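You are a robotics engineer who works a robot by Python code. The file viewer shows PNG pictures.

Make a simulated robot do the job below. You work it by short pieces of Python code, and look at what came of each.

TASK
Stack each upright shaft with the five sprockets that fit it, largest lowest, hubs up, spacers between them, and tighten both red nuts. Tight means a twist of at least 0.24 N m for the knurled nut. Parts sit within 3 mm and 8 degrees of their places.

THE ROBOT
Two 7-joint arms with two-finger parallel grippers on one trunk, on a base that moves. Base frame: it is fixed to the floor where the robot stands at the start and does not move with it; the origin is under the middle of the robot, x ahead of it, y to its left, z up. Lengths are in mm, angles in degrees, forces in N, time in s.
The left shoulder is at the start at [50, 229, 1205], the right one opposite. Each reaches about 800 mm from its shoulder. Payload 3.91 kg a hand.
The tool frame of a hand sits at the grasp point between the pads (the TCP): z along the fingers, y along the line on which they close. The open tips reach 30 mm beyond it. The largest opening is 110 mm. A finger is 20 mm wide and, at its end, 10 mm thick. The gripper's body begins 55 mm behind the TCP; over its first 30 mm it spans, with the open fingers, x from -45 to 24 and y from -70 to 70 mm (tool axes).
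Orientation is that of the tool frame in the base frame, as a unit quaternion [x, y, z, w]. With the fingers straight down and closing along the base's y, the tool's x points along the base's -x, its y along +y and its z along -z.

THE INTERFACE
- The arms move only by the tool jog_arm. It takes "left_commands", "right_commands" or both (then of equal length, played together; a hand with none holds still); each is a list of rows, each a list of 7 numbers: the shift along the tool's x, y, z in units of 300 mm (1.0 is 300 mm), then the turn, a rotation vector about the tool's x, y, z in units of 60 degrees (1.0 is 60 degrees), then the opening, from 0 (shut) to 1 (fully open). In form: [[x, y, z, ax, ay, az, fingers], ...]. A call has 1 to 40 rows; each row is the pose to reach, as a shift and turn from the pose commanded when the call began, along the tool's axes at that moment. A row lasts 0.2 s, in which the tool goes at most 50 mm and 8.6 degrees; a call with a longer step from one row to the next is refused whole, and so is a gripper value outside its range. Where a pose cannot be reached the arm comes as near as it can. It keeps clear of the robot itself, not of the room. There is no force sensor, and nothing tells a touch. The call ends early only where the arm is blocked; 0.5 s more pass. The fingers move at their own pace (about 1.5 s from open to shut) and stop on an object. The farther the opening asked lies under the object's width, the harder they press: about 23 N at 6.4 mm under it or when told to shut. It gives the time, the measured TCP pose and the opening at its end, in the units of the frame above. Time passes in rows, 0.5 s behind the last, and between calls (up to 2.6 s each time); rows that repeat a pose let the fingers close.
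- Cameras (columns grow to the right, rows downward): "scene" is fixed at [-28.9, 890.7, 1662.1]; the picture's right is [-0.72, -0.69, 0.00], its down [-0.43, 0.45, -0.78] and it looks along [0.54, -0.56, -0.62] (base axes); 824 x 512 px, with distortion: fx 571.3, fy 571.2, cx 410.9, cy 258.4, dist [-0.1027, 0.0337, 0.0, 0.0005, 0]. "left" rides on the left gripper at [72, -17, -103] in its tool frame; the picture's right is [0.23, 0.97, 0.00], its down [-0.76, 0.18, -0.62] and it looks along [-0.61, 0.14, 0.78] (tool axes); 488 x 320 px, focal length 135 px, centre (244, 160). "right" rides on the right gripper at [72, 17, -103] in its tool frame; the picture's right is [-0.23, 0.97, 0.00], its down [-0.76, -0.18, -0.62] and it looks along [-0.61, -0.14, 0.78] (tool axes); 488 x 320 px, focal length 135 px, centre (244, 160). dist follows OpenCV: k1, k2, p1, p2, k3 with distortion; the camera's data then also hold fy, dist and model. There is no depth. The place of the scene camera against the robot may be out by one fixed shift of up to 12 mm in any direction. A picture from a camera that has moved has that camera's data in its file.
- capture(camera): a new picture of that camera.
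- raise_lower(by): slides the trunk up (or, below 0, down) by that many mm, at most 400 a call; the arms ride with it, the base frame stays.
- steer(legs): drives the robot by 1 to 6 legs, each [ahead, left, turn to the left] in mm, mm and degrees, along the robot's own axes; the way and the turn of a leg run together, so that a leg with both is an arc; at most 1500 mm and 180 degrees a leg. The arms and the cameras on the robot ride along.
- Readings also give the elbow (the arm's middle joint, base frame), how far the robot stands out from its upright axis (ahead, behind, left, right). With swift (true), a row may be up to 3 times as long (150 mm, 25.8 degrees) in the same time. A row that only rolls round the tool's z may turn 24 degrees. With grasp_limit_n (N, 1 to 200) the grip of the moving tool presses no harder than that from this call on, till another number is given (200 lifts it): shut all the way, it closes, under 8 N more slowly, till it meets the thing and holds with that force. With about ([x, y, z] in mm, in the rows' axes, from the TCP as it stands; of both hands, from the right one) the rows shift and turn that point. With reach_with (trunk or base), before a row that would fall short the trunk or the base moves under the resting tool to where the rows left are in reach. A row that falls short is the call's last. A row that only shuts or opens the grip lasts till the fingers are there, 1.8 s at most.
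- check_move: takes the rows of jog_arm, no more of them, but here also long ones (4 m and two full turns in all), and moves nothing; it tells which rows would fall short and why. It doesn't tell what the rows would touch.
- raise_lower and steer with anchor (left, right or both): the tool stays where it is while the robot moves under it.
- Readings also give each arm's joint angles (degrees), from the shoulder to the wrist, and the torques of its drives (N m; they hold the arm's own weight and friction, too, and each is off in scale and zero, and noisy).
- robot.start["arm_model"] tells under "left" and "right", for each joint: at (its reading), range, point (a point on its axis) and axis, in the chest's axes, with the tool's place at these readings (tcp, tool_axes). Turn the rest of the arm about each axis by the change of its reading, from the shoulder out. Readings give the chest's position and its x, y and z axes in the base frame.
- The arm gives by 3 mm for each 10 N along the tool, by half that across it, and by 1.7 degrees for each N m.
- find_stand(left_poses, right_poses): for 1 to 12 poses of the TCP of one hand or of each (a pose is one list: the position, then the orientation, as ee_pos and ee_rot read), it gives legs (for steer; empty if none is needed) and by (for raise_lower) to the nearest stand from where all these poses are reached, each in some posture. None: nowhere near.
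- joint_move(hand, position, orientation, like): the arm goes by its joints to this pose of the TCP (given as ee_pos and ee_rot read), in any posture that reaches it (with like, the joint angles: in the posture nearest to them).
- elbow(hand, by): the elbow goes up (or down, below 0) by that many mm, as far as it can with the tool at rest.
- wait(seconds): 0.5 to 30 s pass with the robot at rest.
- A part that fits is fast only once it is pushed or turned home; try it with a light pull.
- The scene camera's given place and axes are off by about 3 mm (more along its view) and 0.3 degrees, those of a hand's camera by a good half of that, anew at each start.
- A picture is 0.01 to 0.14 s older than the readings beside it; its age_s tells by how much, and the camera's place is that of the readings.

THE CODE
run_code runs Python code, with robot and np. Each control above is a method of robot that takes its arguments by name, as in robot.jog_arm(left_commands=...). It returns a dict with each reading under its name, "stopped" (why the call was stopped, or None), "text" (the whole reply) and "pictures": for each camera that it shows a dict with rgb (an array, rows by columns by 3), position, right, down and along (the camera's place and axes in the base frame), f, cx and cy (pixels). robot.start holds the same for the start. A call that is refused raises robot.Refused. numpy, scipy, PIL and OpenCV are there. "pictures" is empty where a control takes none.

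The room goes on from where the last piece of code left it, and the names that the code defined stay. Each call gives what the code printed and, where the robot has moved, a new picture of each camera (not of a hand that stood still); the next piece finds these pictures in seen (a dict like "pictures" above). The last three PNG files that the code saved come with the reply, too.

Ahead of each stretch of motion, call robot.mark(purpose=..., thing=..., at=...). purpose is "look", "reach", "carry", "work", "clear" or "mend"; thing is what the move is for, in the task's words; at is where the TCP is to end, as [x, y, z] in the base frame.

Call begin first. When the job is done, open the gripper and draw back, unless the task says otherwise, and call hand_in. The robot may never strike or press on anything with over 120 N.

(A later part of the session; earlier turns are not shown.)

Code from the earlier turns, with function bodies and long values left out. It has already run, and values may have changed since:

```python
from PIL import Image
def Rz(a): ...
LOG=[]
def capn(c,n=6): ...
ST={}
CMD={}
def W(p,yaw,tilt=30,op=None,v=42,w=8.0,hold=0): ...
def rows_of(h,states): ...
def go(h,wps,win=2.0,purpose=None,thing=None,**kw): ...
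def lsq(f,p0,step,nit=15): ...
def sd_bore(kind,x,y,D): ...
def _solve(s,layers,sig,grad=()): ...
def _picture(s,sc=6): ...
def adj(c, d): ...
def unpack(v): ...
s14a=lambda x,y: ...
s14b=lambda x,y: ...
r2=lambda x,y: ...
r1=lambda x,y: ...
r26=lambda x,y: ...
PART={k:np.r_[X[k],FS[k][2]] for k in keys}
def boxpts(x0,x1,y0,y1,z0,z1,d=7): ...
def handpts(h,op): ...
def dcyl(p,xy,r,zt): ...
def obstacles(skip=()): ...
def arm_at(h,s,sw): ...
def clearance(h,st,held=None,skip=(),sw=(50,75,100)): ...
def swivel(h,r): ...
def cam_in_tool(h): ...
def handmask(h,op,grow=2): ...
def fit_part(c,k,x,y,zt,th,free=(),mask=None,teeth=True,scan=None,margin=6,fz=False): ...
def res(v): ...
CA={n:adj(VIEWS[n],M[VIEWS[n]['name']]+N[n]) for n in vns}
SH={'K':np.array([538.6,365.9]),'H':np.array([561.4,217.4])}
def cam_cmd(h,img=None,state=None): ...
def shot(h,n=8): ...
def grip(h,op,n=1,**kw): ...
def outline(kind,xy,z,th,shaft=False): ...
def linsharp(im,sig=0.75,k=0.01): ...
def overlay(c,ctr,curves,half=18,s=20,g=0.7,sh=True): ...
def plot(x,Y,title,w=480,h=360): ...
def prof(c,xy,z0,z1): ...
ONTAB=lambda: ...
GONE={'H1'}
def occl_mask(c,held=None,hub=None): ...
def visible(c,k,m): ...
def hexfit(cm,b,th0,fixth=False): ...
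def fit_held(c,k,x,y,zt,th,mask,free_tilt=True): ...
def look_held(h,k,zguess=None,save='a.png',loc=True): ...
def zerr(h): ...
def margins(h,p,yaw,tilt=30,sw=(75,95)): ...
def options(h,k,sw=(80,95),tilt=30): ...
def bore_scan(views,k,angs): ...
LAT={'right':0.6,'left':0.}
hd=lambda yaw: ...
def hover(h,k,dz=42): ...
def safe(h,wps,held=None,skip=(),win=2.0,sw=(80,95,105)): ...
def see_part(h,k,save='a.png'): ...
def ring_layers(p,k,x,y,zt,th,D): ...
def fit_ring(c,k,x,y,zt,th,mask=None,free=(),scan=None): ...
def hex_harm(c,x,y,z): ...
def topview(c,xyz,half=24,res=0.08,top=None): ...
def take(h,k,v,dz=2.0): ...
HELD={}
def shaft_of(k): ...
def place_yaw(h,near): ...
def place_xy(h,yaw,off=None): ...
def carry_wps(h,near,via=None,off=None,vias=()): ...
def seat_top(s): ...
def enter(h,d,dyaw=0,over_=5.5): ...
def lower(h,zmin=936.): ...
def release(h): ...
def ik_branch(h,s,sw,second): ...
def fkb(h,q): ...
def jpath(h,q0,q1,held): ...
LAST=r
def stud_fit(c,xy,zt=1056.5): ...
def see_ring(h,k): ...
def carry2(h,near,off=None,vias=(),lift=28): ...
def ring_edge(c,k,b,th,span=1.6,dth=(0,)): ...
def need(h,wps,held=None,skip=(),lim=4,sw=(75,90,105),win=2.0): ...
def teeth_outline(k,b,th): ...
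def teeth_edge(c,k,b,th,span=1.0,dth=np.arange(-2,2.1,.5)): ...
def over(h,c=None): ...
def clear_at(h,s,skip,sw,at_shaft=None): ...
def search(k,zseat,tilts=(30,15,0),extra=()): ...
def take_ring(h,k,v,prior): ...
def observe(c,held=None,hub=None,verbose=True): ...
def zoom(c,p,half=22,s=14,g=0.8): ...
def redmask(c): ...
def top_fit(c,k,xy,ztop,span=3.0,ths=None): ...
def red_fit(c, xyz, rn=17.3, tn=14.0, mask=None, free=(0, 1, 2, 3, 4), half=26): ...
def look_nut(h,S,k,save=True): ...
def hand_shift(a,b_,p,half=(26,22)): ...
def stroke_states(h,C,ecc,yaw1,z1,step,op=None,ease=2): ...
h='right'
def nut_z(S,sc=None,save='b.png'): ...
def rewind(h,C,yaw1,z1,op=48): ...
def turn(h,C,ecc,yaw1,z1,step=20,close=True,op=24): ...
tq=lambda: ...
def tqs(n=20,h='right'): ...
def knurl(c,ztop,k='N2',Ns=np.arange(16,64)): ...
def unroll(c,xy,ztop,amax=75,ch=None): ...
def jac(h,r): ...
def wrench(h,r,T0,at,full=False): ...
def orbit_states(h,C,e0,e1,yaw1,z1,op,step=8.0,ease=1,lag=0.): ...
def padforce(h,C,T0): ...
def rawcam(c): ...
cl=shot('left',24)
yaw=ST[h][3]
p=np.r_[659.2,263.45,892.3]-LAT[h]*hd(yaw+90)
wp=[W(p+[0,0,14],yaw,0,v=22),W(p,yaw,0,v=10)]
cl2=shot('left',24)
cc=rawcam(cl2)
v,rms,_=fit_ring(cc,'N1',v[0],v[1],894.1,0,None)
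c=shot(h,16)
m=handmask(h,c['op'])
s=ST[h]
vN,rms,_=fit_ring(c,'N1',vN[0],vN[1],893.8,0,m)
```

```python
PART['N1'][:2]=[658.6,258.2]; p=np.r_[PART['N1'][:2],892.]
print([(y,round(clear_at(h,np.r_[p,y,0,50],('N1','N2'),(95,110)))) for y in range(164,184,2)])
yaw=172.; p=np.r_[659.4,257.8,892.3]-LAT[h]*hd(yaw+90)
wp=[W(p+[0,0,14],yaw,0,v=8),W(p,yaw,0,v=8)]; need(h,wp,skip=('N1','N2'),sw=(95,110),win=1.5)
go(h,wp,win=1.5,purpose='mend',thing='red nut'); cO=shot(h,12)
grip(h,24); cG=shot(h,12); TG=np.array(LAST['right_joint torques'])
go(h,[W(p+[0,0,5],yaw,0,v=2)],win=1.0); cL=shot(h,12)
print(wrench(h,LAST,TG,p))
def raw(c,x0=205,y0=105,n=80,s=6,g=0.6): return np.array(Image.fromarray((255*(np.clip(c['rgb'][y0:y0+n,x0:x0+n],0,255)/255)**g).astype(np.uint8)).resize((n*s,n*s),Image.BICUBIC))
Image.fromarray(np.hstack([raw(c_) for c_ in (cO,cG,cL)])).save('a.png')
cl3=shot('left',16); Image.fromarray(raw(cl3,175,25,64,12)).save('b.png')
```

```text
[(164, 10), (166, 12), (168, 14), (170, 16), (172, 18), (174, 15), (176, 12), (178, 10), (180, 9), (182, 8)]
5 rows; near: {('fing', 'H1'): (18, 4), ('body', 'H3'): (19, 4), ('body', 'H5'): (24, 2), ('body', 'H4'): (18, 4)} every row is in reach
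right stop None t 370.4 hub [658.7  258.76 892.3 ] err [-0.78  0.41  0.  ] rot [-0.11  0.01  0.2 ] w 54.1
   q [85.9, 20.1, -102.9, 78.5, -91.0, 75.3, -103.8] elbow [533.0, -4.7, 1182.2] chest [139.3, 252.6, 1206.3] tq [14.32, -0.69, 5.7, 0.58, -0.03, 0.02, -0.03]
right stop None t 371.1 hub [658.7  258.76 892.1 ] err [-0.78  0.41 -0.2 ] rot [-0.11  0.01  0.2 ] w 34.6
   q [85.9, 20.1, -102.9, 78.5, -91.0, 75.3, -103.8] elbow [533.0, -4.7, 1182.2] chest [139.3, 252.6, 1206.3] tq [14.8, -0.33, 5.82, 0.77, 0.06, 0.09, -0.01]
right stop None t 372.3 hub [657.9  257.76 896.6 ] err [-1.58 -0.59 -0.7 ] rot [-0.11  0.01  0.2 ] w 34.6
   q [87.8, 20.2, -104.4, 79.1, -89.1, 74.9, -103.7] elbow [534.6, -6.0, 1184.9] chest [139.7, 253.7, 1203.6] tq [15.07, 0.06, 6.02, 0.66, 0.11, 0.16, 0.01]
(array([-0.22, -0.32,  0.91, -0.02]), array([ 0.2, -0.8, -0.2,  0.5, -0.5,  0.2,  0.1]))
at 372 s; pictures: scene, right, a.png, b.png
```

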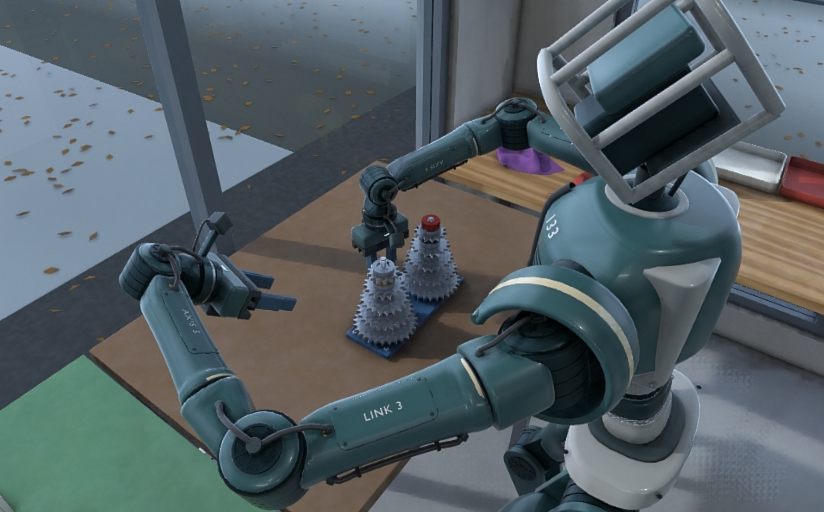

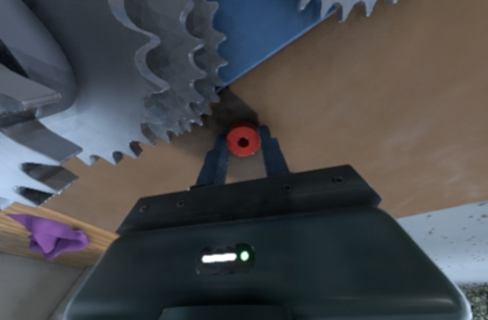

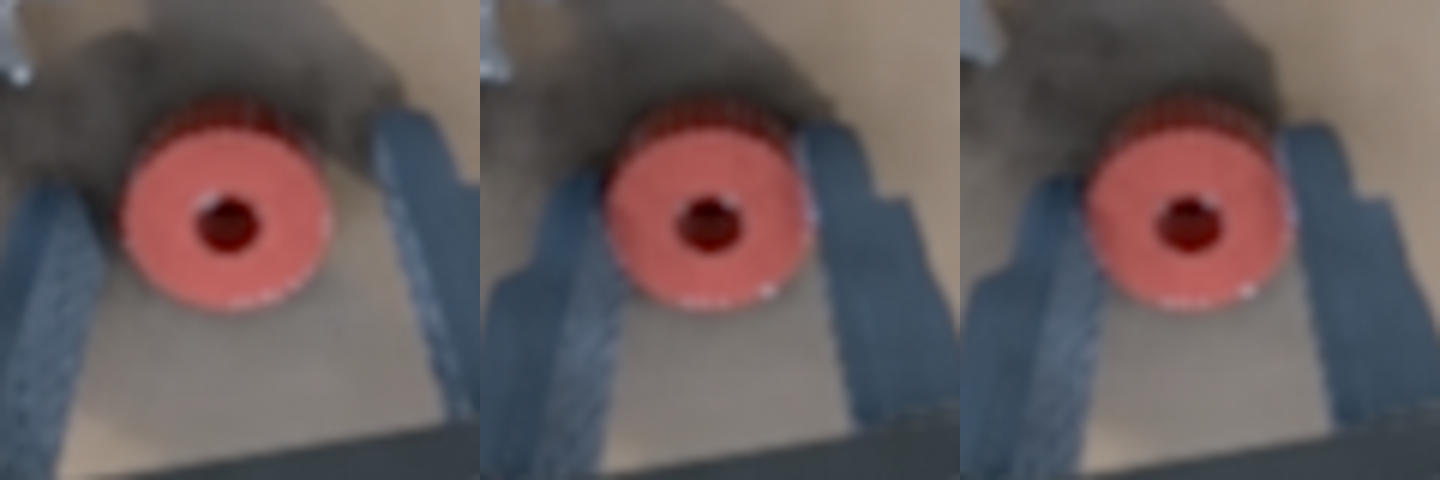

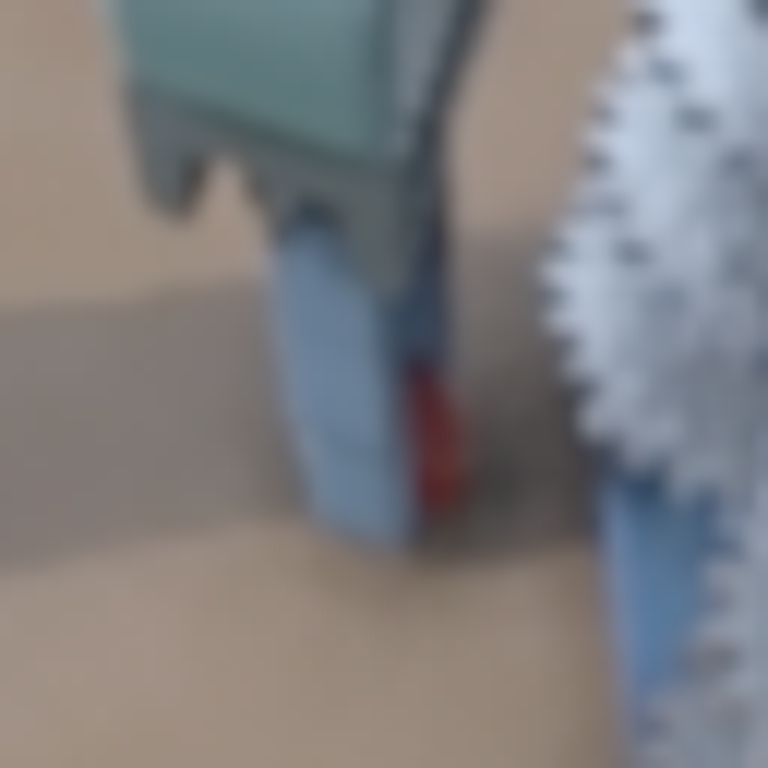

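```python
robot.mark(purpose='carry',thing='red nut',at=[float(x) for x in (p+[0,0,56]).round(1)])
go(h,[W(p+[0,0,35],yaw,0,v=5)],win=2.0); cL2=shot(h,12)
Image.fromarray(np.hstack([raw(c_) for c_ in (cG,cL,cL2)])).save('a.png')
```

```text
right stop None t 374.2 hub [659.16 259.26 926.2 ] err [-0.28  0.91 -1.1 ] rot [-0.11  0.12  0.2 ] w 34.6
   q [90.6, 20.9, -102.8, 80.6, -87.3, 77.8, -103.4] elbow [535.3, -7.3, 1200.9] chest [139.7, 253.7, 1203.6] tq [15.04, 0.01, 6.07, 0.49, 0.09, 0.14, 0.0]
at 374 s; pictures: scene, right, a.png
```

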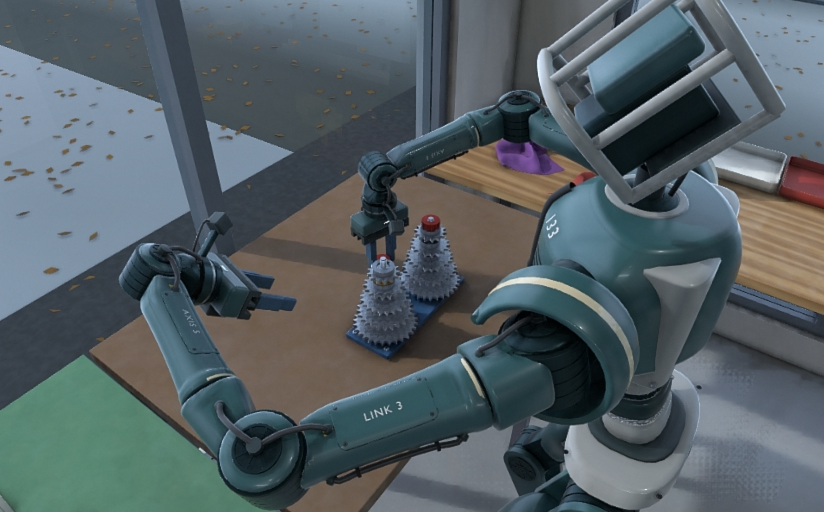

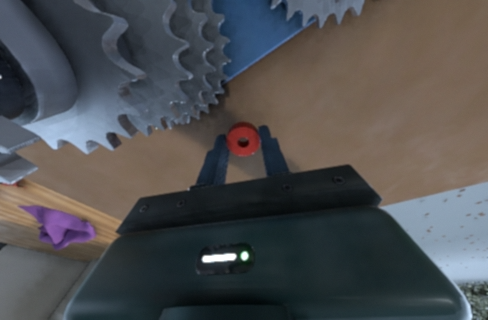

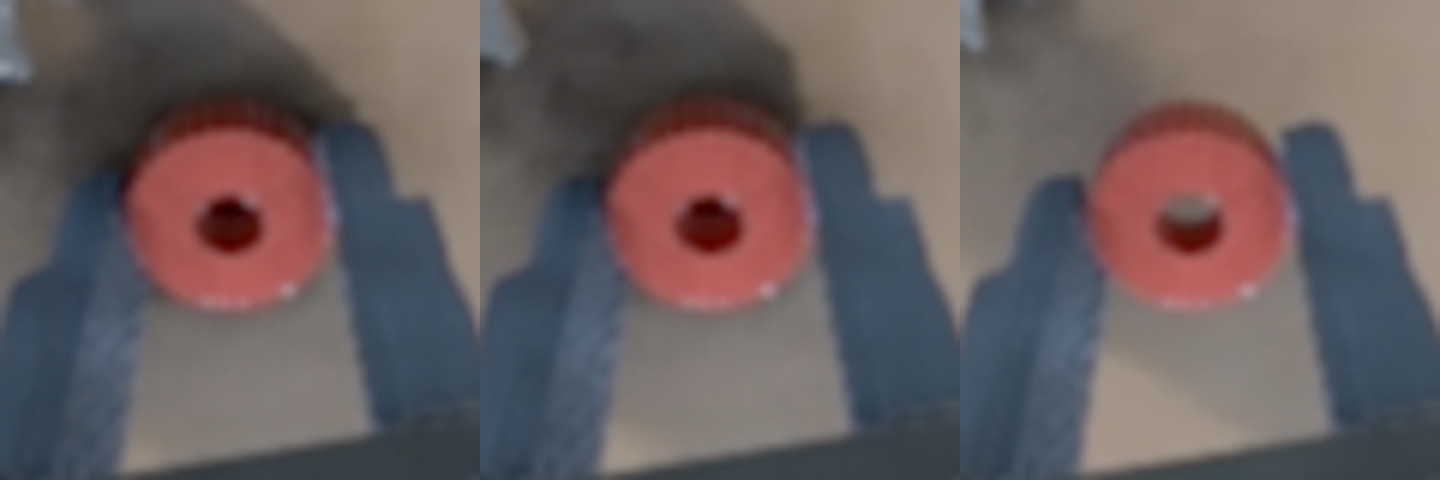

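```python
GONE.add('N1'); s=ST[h]; m=handmask(h,cL2['op']+1); v,rms,_=fit_ring(cL2,'N1',s[0],s[1],s[2]+1.7,0,m); print(v,rms)
HELD[h]=dict(k='N1',off=Rz(-s[3])@np.r_[v[:2]-s[:2],1.7],ang=0.); print(HELD)
yaw=190.; xy=np.array([538.9,363.4,0])-Rz(yaw)@HELD[h]['off']*[1,1,0]
wp=[W(s[:3]+[2,2,25],s[3],0,v=10),W([655,270,1030],174,0,v=20),W([620,298,1088],178,0,v=20),W(xy+[0,0,1088],yaw,0,v=18),W(xy+[0,0,1074],yaw,0,v=7)]
need(h,wp[:-1],'N1',skip=('N2',),sw=(95,115),win=3.0)
go(h,wp,win=3.0,purpose='carry',thing='red nut'); TF0=np.array(LAST['right_joint torques'])
c=shot(h,16); CK=c; b=ST[h][:3]+Rz(yaw)@HELD[h]['off']
m=handmask(h,c['op']+1); vn,rms,_=fit_ring(c,'N1',b[0],b[1],b[2],0,m); print('nut',vn,vn[:2]-b[:2],rms)
o=top_fit(c,'K5',b[:2].copy(),1040.2,ths=np.arange(-87,-74,1.5)); t=np.r_[b[:2],-80.7]
Image.fromarray(overlay(c,np.r_[b[:2],1042],[(outline(17,vn[:2],b[2],0),(255,255,0)),(outline(20,t[:2],1040.2,0),(0,255,0)),(outline(20,t[:2],1028.2,0),(0,160,0)),(teeth_outline('K5',np.r_[t[:2],1040.2],t[2]),(0,255,255))],half=36,s=10,sh=False,g=0.7)).save('a.png')
sc=dict(CA['S0']); sc['rgb']=capn('scene',16)['rgb']
Image.fromarray(overlay(sc,np.r_[SH['K'],1058],[(outline(17.4,SH['K'],1076,0),(255,255,0)),(outline(17.4,SH['K'],1062.3,0),(255,255,0)),(outline(20,SH['K'],1040.5,0),(0,255,0))],half=22,s=15,sh=False,g=0.7)).save('b.png')
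cl=shot('left',16); Image.fromarray(raw(cl,235,0,70,12)).save('c.png')
```

```text
[659.57 257.47   0.   929.  ] 3.7688582564389876
{'right': {'k': 'N1', 'off': array([-0.21,  0.9 ,  1.7 ]), 'ang': 0.0}}
19 rows; near: {('fing', 'studK'): (22, 15), ('part', 'studK'): (17, 16)} every row is in reach
right stop None t 378.7 hub [ 538.17  365.71 1074.9 ] err [-0.33  1.55  0.9 ] rot [-0.24  0.09 -0.24] w 34.6
   q [104.4, 7.3, -92.0, 89.5, -75.8, 90.1, -98.4] elbow [526.6, 65.9, 1282.7] chest [139.2, 252.8, 1204.1] tq [12.85, 1.42, 6.0, -0.7, 0.01, 0.02, -0.02]
nut [ 539.21  363.34   -0.   1075.7 ] [ 0.31 -0.06] 3.997664718290595
teeth [np.float64(2.5), np.float64(-2.25)] -84.0 0.534
hubtop [np.float64(1.5), np.float64(0.0)] -81.0 0.578
hubfoot [np.float64(0.75), np.float64(-0.25)] -82.5 0.555
all [np.float64(0.75), np.float64(0.0)] -82.5 1.044
at 379 s; pictures: scene, right, a.png, b.png, c.png
```

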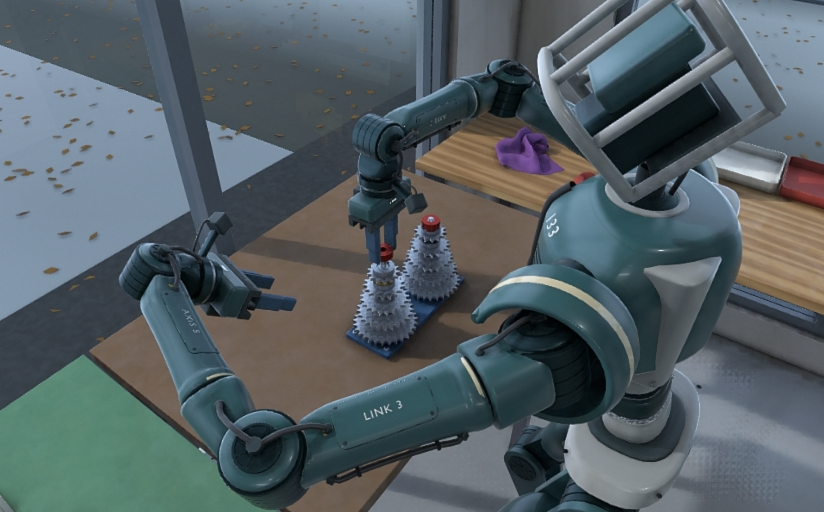

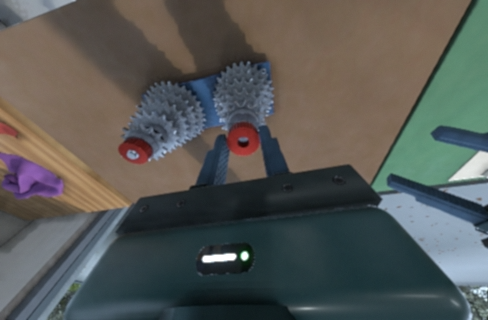

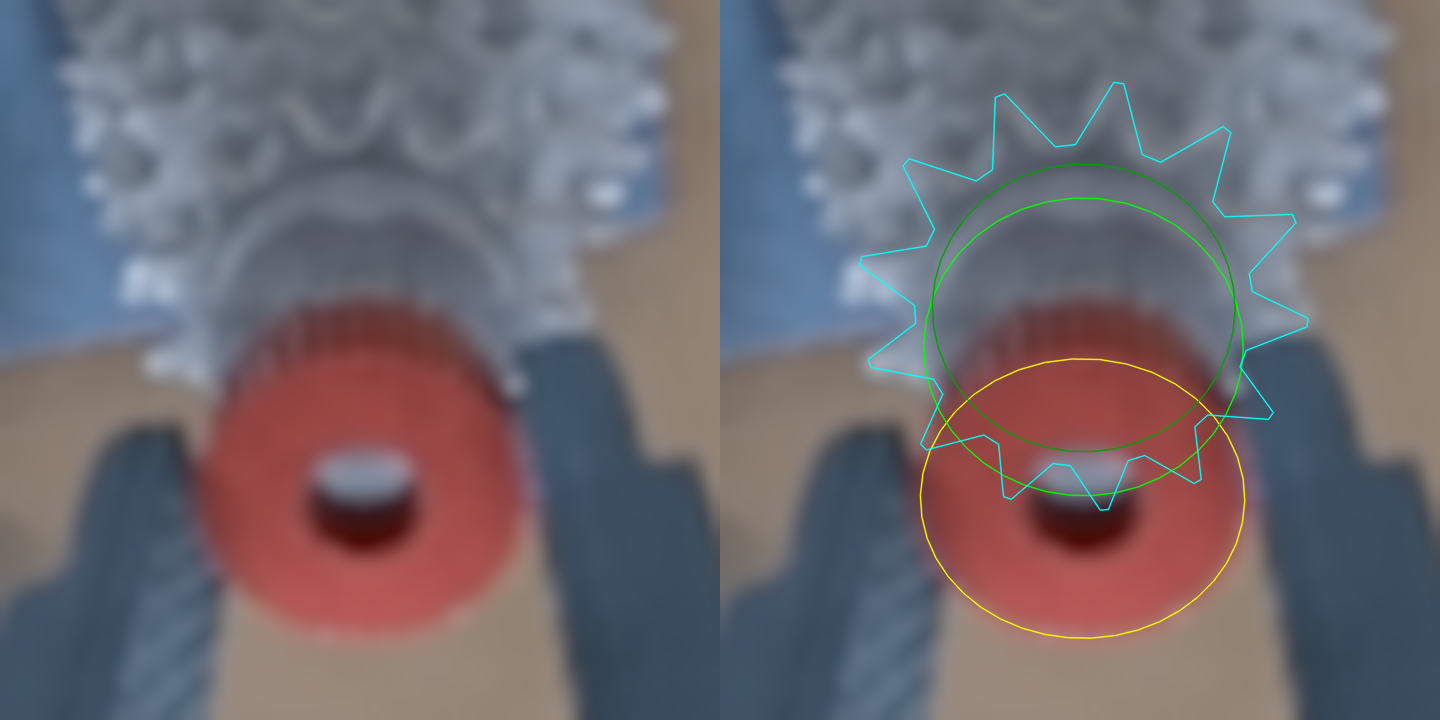

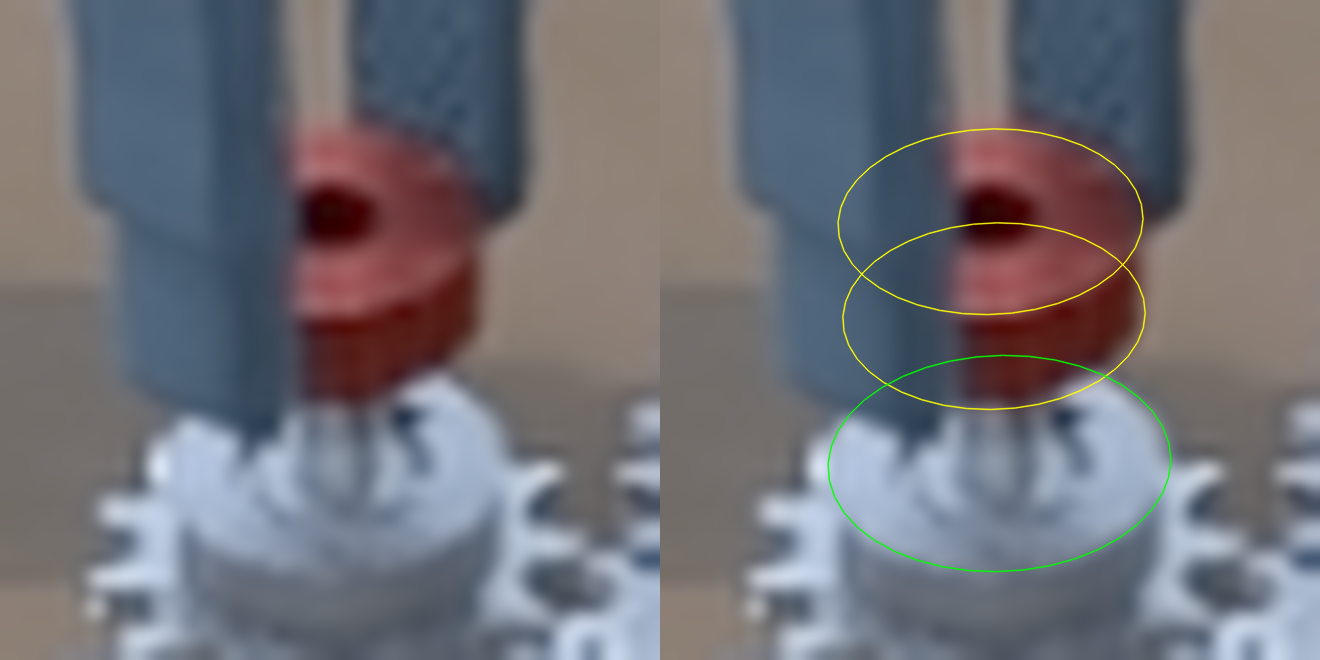

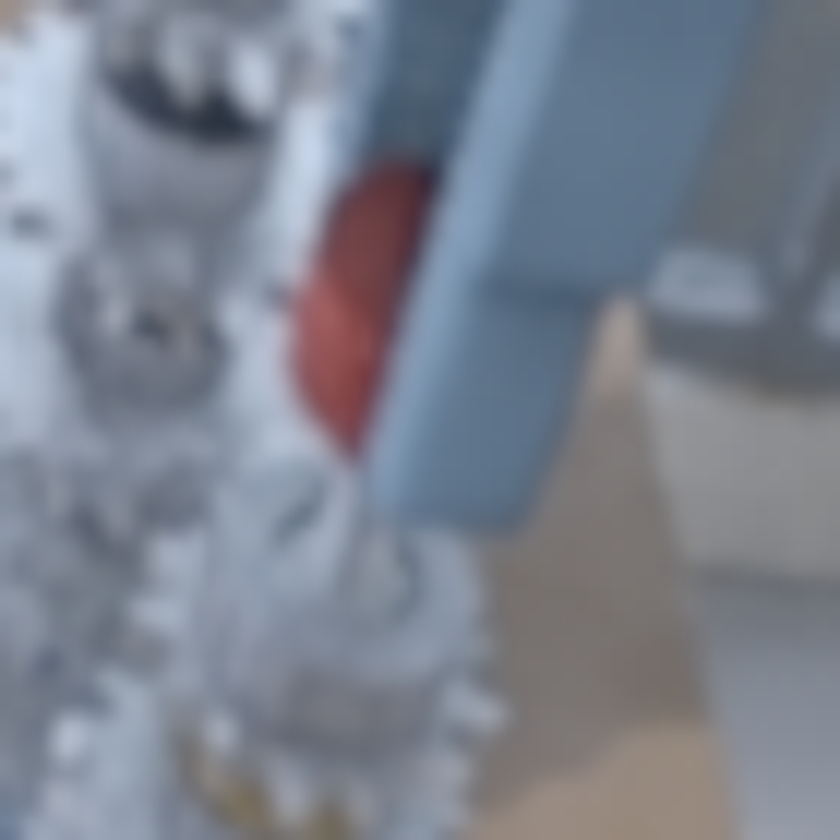

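```python
s=ST[h]; xy=s[:3]*[1,1,0]+[0.35,-0.3,0]
go(h,[W(xy+[0,0,1064],s[3],0,v=3.5),W(xy+[0,0,1055.5],s[3],0,v=2.8)],win=1.0,purpose='carry',thing='red nut')
print(wrench(h,LAST,TF0,ST[h][:3]))
_=look_nut(h,'K','N1'); nut_z('K',_[1],'c.png')
```

```text
right stop None t 380.3 hub [ 537.64  365.   1057.3 ] err [-1.28  1.05  1.8 ] rot [ 0.01 -0.11 -0.24] w 34.6
   q [102.9, 7.7, -93.1, 90.4, -77.3, 88.6, -98.1] elbow [529.6, 66.0, 1272.3] chest [138.8, 253.1, 1204.2] tq [10.26, 1.51, 3.47, 0.5, 0.08, 0.59, 0.06]
(array([-0.56, -2.69, -6.75, -0.07]), array([-0. ,  0.4, -0.6, -2.8,  1.3, -0.1, -0.3]))
nut in hand [-0.58  0.94] zerr 1.8
nut top by far edge 1060.6 near edge 1060.5
at 380 s; pictures: scene, right, a.png, b.png, c.png
```

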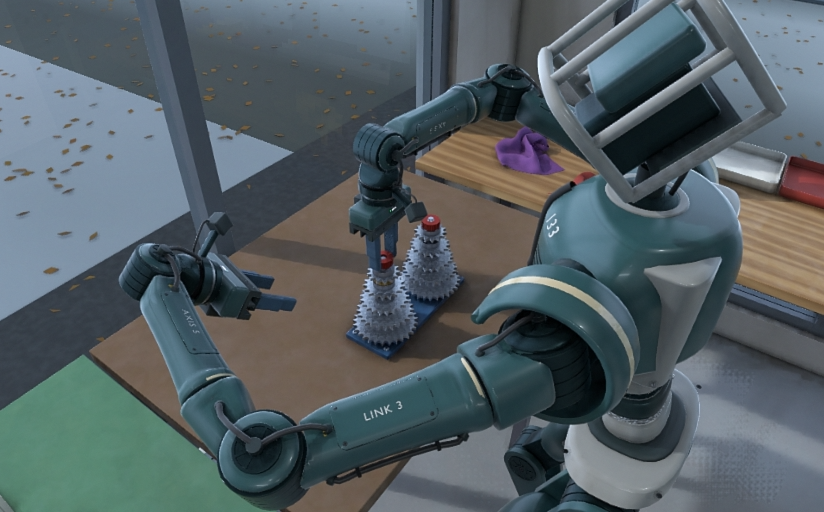

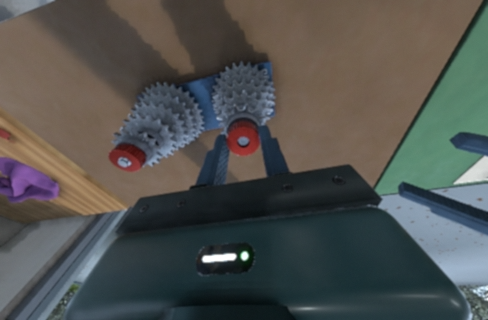

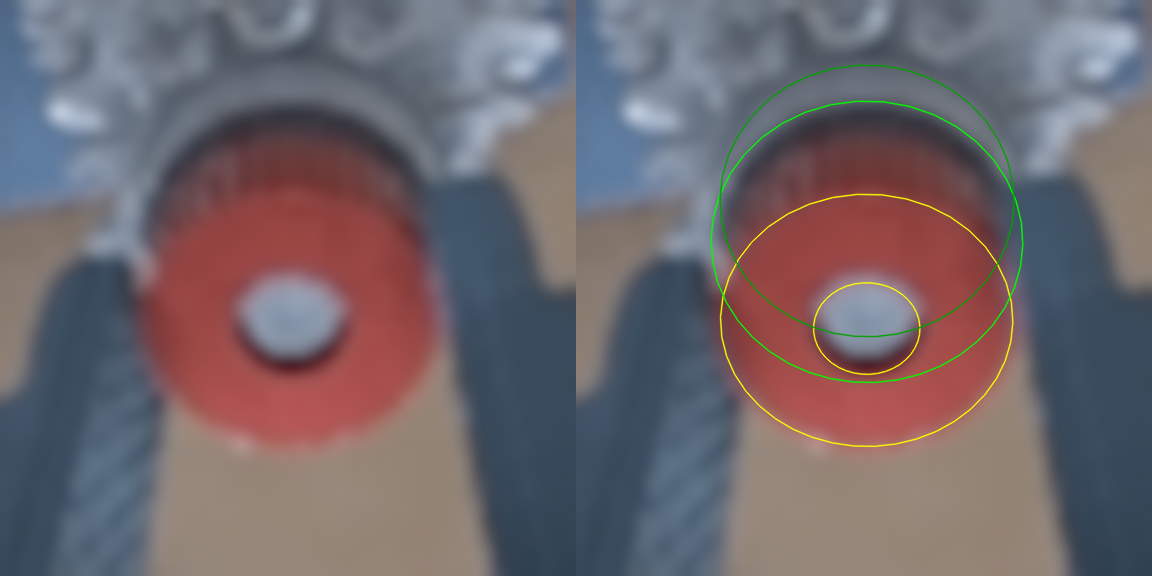

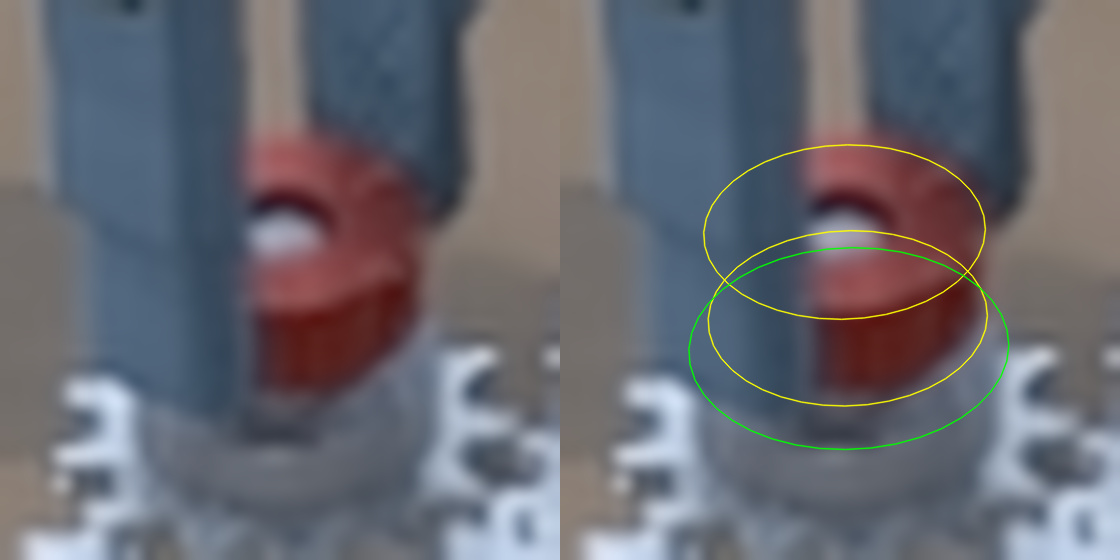

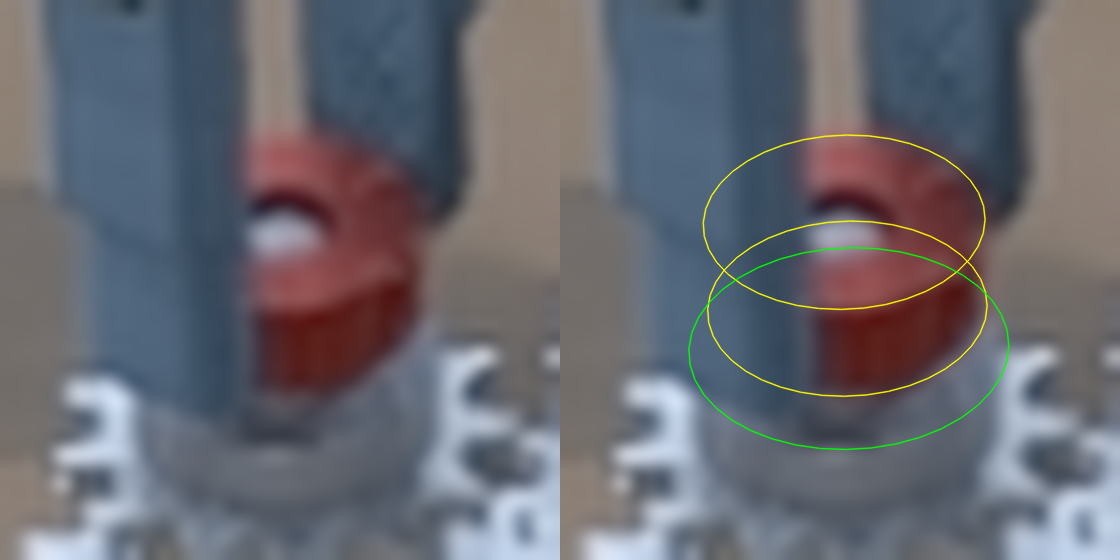

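```python
s=ST[h]; CKc=s[:2]+Rz(s[3])[:2,:2]@np.array([-0.3,0])+[0,0.4]; print(CKc)
st=stroke_states(h,CKc,np.array([-0.3,0]),-74,1054.8,16); t=robot.check_move(right_commands=rows_of(h,st))['text']; print(t); assert 'every row' in t
turn(h,CKc,(-0.3,0),-74,1054.8,step=16,close=False)
print(wrench(h,LAST,TF0,ST[h][:3])); zN=nut_z('K')
```

```text
[539.18 364.41]
every row is in reach
right stop None t 384.5 hub [ 538.79  363.76 1055.6 ] err [-0.46 -0.42  0.8 ] rot [0.16 0.02 0.1 ] w 34.5
   q [124.9, 1.2, -118.9, 90.5, -52.0, 66.8, 155.3] elbow [480.9, 86.7, 1375.0] chest [138.9, 252.7, 1204.4] tq [11.14, 1.73, 3.35, -1.86, 0.08, -0.03, 0.05]
(array([ 1.64, -0.1 , -4.81, -0.1 ]), array([ 0.6, -1.6,  5.5,  7.1, -5.7,  0.4,  1.7]))
nut top by far edge 1058.7 near edge 1058.7
at 384 s; pictures: scene, right, b.png
```

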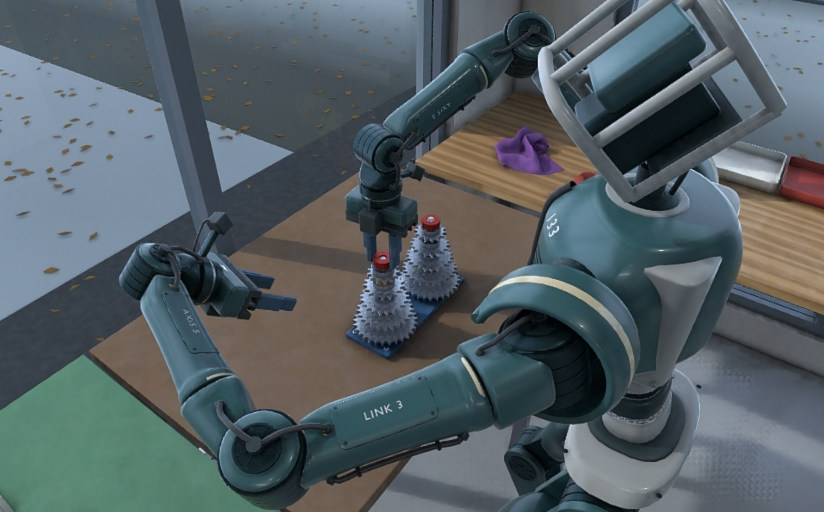

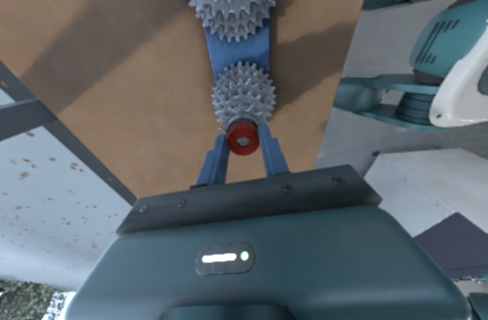

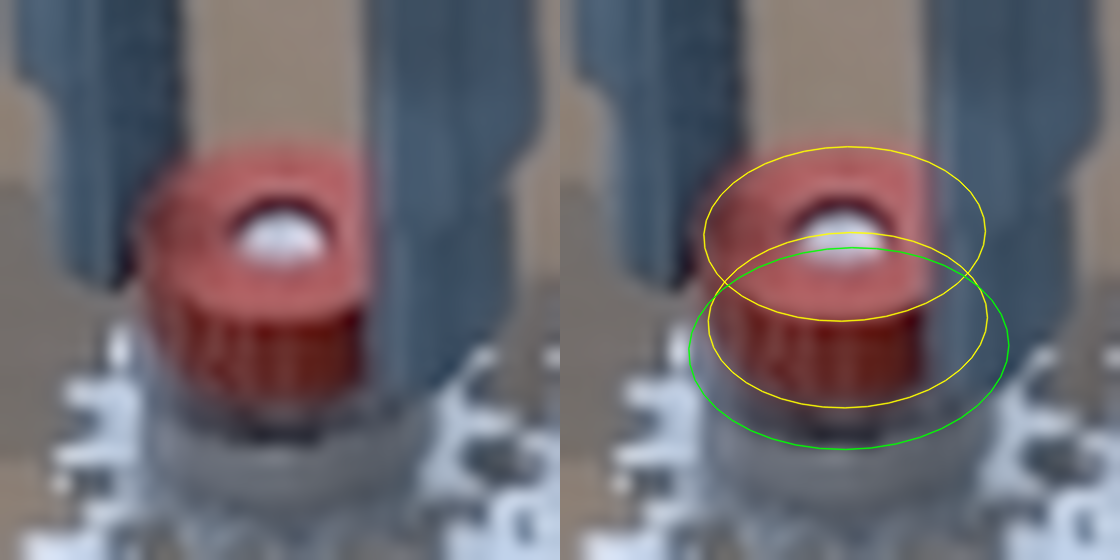

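```python
rewind(h,CKc,254,1057.2)
c=shot(h,8); m=handmask(h,c['op']); v,rms,_=fit_ring(c,'N1',CKc[0],CKc[1],zN-0.3,0,m); print('nut rel',(Rz(-254)[:2,:2]@(v[:2]-ST[h][:2])).round(2),v)
turn(h,CKc,(0,0),-80,1055.6); zN=nut_z('K')
if zN<1057.9 and tq()<0.15:
    rewind(h,CKc,254,1055.8)
    turn(h,CKc,(0,0),-80,1054.2); zN=nut_z('K')
```

```text
right stop None t 388.5 hub [ 539.26  363.79 1055.5 ] err [ 0.02 -0.61 -1.7 ] rot [-0.02 -0.16  0.06] w 48.4
   q [99.0, 7.7, -88.9, 90.3, -81.1, 92.2, -161.7] elbow [531.7, 64.9, 1252.5] chest [139.4, 252.9, 1203.9] tq [12.8, 0.84, 6.25, 0.22, 0.0, 0.19, 0.0]
nut rel [-0.48  0.71] [ 540.    364.67    0.   1058.4 ]
right stop None t 393.1 hub [ 538.47  364.27 1056.1 ] err [-0.68 -0.11  0.5 ] rot [-0.09  0.07 -0.18] w 34.9
   q [125.2, 0.8, -119.7, 90.4, -51.2, 66.4, 161.2] elbow [479.8, 91.6, 1376.4] chest [139.4, 252.9, 1203.6] tq [12.24, 2.42, 4.3, -2.39, 0.21, 0.0, 0.06]
nut top by far edge 1057.5 near edge 1057.1
right stop None t 397.3 hub [ 538.69  364.08 1056.5 ] err [-0.38 -0.41  0.7 ] rot [0.21 0.3  0.06] w 48.1
   q [98.6, 7.8, -88.9, 90.4, -81.2, 92.1, -161.8] elbow [530.7, 64.1, 1254.7] chest [139.4, 252.9, 1204.4] tq [12.7, 0.48, 6.23, -0.25, 0.0, 0.15, -0.01]
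right stop None t 401.9 hub [ 538.1  364.6 1054.2] err [-1.08  0.19  0.  ] rot [ 0.    0.   -0.02] w 34.7
   q [124.2, 1.4, -118.7, 90.6, -52.7, 66.9, 161.8] elbow [481.8, 87.6, 1368.3] chest [139.4, 252.9, 1203.7] tq [12.62, 2.23, 4.21, -2.59, 0.17, 0.09, 0.06]
nut top by far edge 1056.0 near edge 1055.7
at 402 s; pictures: scene, right, b.png
```

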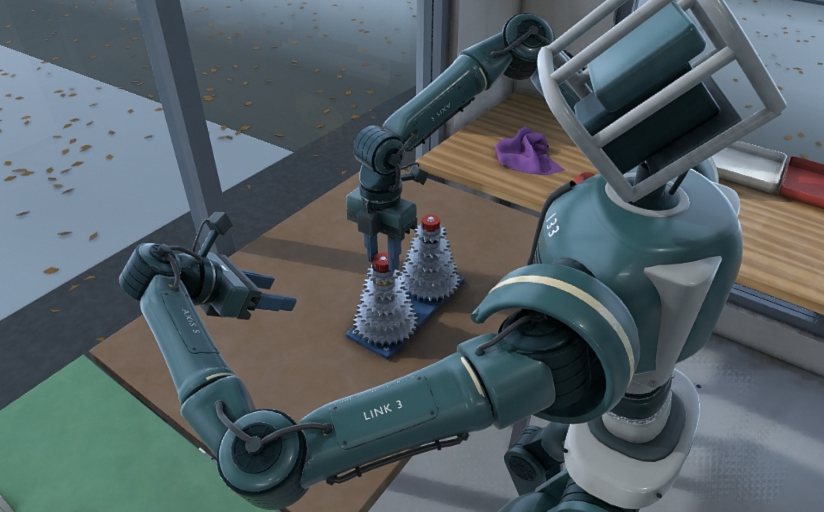

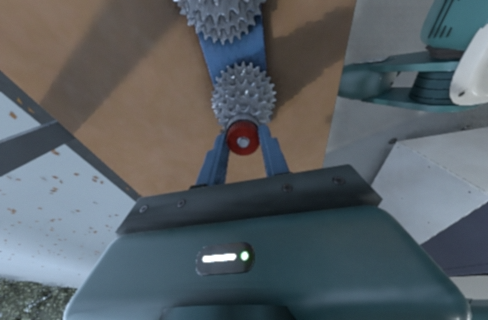

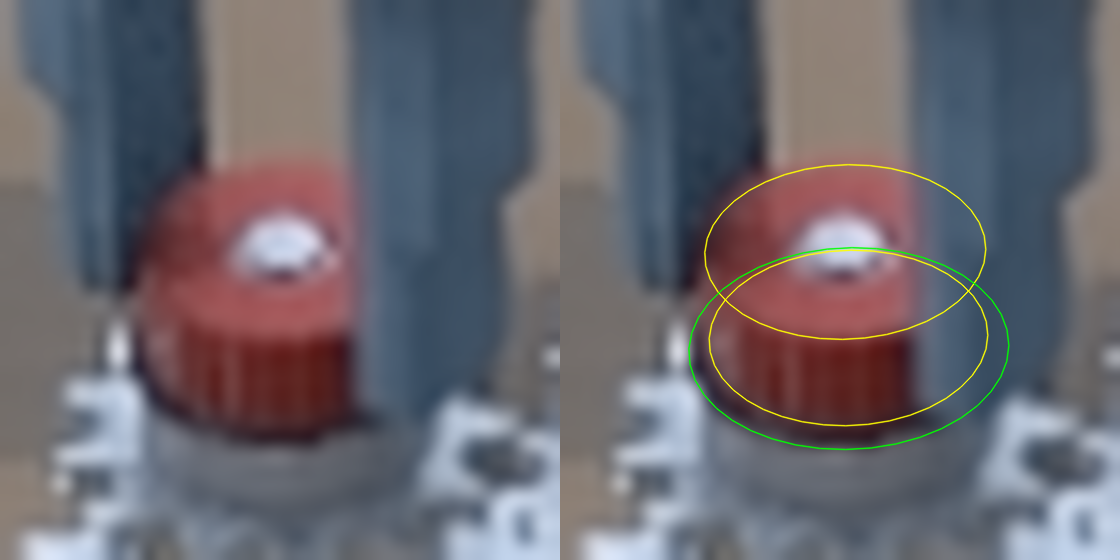

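```python
rewind(h,CKc,254,1055.0)
turn(h,CKc,(0,0),-80,1053.5)
scK4=dict(CA['S0']); scK4['rgb']=capn('scene',24)['rgb']; zN=nut_z('K',scK4)
```

```text
right stop None t 406.5 hub [ 537.46  364.59 1054.7 ] err [-1.78  0.19 -0.3 ] rot [-0.02 -0.16  0.15] w 47.3
   q [98.3, 7.6, -89.0, 90.4, -81.8, 92.2, -161.7] elbow [533.9, 64.9, 1252.3] chest [138.6, 253.5, 1206.7] tq [12.66, 0.99, 6.39, -0.39, 0.12, 0.02, -0.03]
right stop None t 411.3 hub [ 538.57  364.63 1054.2 ] err [-0.58  0.19  0.7 ] rot [ 0.07  0.09 -0.02] w 34.7
   q [123.6, 1.5, -118.3, 90.5, -53.3, 67.1, 162.1] elbow [483.5, 86.8, 1370.3] chest [139.0, 253.3, 1206.0] tq [12.42, 2.27, 4.42, -2.08, 0.11, 0.2, 0.03]
nut top by far edge 1054.4 near edge 1054.4
at 411 s; pictures: scene, b.png
```

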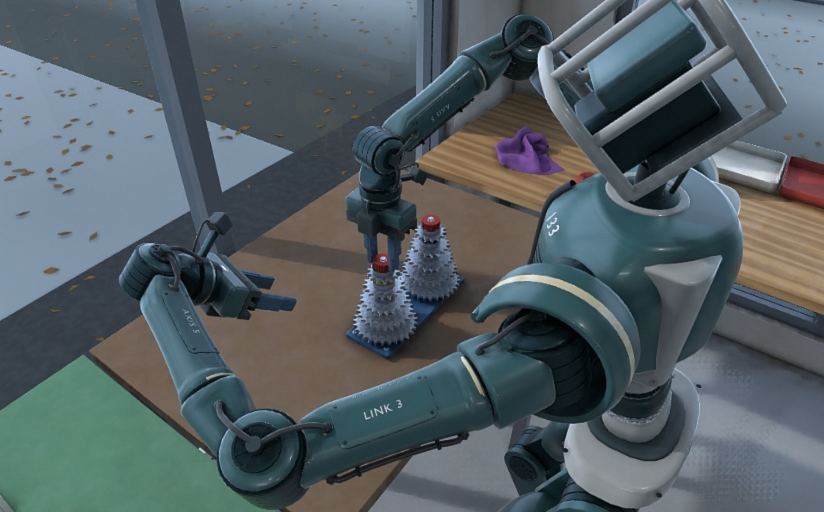

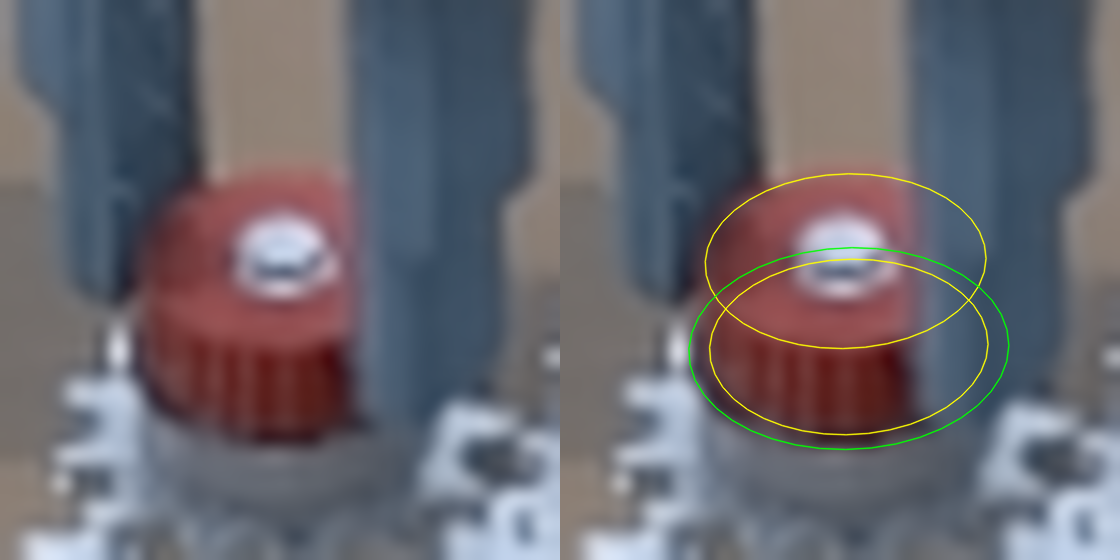

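```python
rewind(h,CKc,254,1054.6)
turn(h,CKc,(0,0),0,1053.9,step=16)
scK5=dict(CA['S0']); scK5['rgb']=capn('scene',24)['rgb']; zN=nut_z('K',scK5)
```

```text
right stop None t 415.6 hub [ 539.25  364.73 1054.4 ] err [ 0.02  0.39 -0.2 ] rot [-0.18 -0.14 -0.1 ] w 48.9
   q [98.8, 7.7, -89.4, 90.5, -81.4, 91.8, -161.5] elbow [533.3, 64.1, 1255.2] chest [138.9, 253.3, 1206.0] tq [13.16, 0.04, 5.95, -0.29, 0.02, 0.14, 0.05]
right stop None t 420.3 hub [ 537.4  364.5 1052.8] err [-1.78  0.09 -1.1 ] rot [0.   0.   0.11] w 34.6
   q [114.2, 5.4, -107.3, 90.6, -65.3, 76.2, 87.8] elbow [510.2, 70.9, 1331.5] chest [139.2, 253.0, 1206.0] tq [13.42, 2.01, 6.53, -1.8, 0.08, -0.37, 0.09]
nut top by far edge 1053.6 near edge 1053.6
at 420 s; pictures: scene, right, b.png
```

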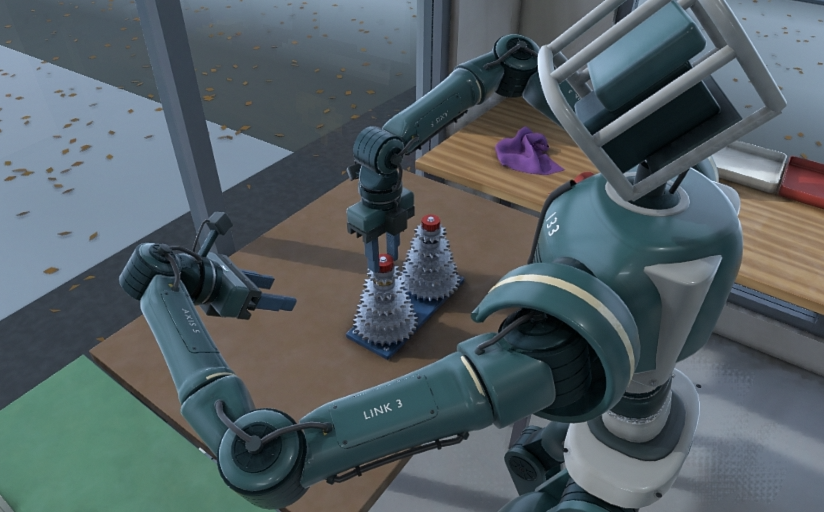

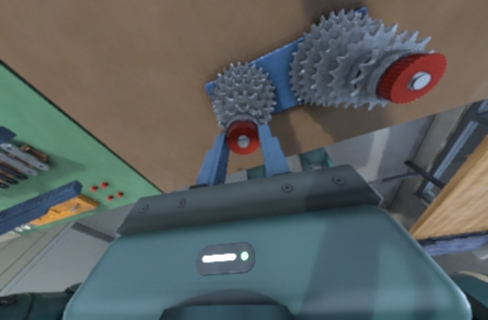

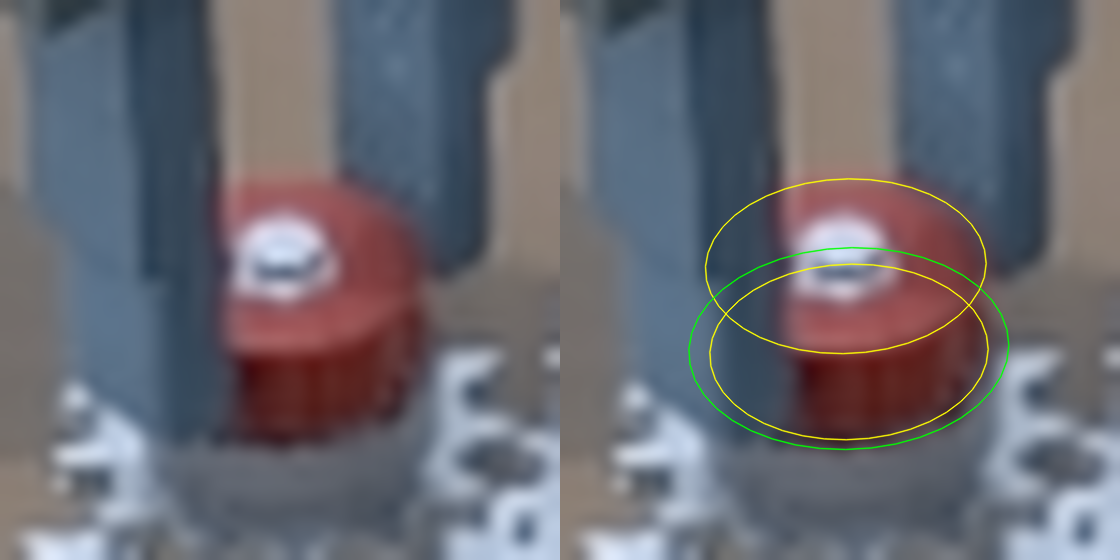

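```python
turn(h,CKc,(0,0),-40,1053.8,step=12,close=False)
turn(h,CKc,(0,0),-80,1053.7,step=12,close=False)
scK6=dict(CA['S0']); scK6['rgb']=capn('scene',24)['rgb']; zN=nut_z('K',scK6)
Image.fromarray(np.hstack([zoom(c_,np.r_[SH['K'],1045],18,14,0.6) for c_ in (scK4,scK5,scK6)])).save('a.png')
```

```text
right stop None t 422.0 hub [ 537.91  364.14 1053.1 ] err [-1.28 -0.31 -0.7 ] rot [ 0.11 -0.04  0.01] w 35.0
   q [118.0, 4.2, -111.7, 90.7, -61.0, 72.5, 125.9] elbow [501.1, 79.0, 1344.1] chest [139.0, 253.2, 1206.0] tq [12.65, 2.43, 5.04, -2.15, 0.21, 0.22, 0.08]
right stop None t 423.5 hub [ 537.46  364.71 1053.2 ] err [-1.78  0.29 -0.5 ] rot [ 0.01 -0.16  0.39] w 34.9
   q [123.3, 1.8, -117.4, 90.5, -54.2, 68.0, 162.2] elbow [486.1, 85.9, 1365.9] chest [139.4, 254.0, 1203.8] tq [12.65, 2.76, 4.22, -2.53, 0.13, 0.06, 0.25]
nut top by far edge 1053.6 near edge 1053.5
at 423 s; pictures: scene, right, b.png, a.png
```

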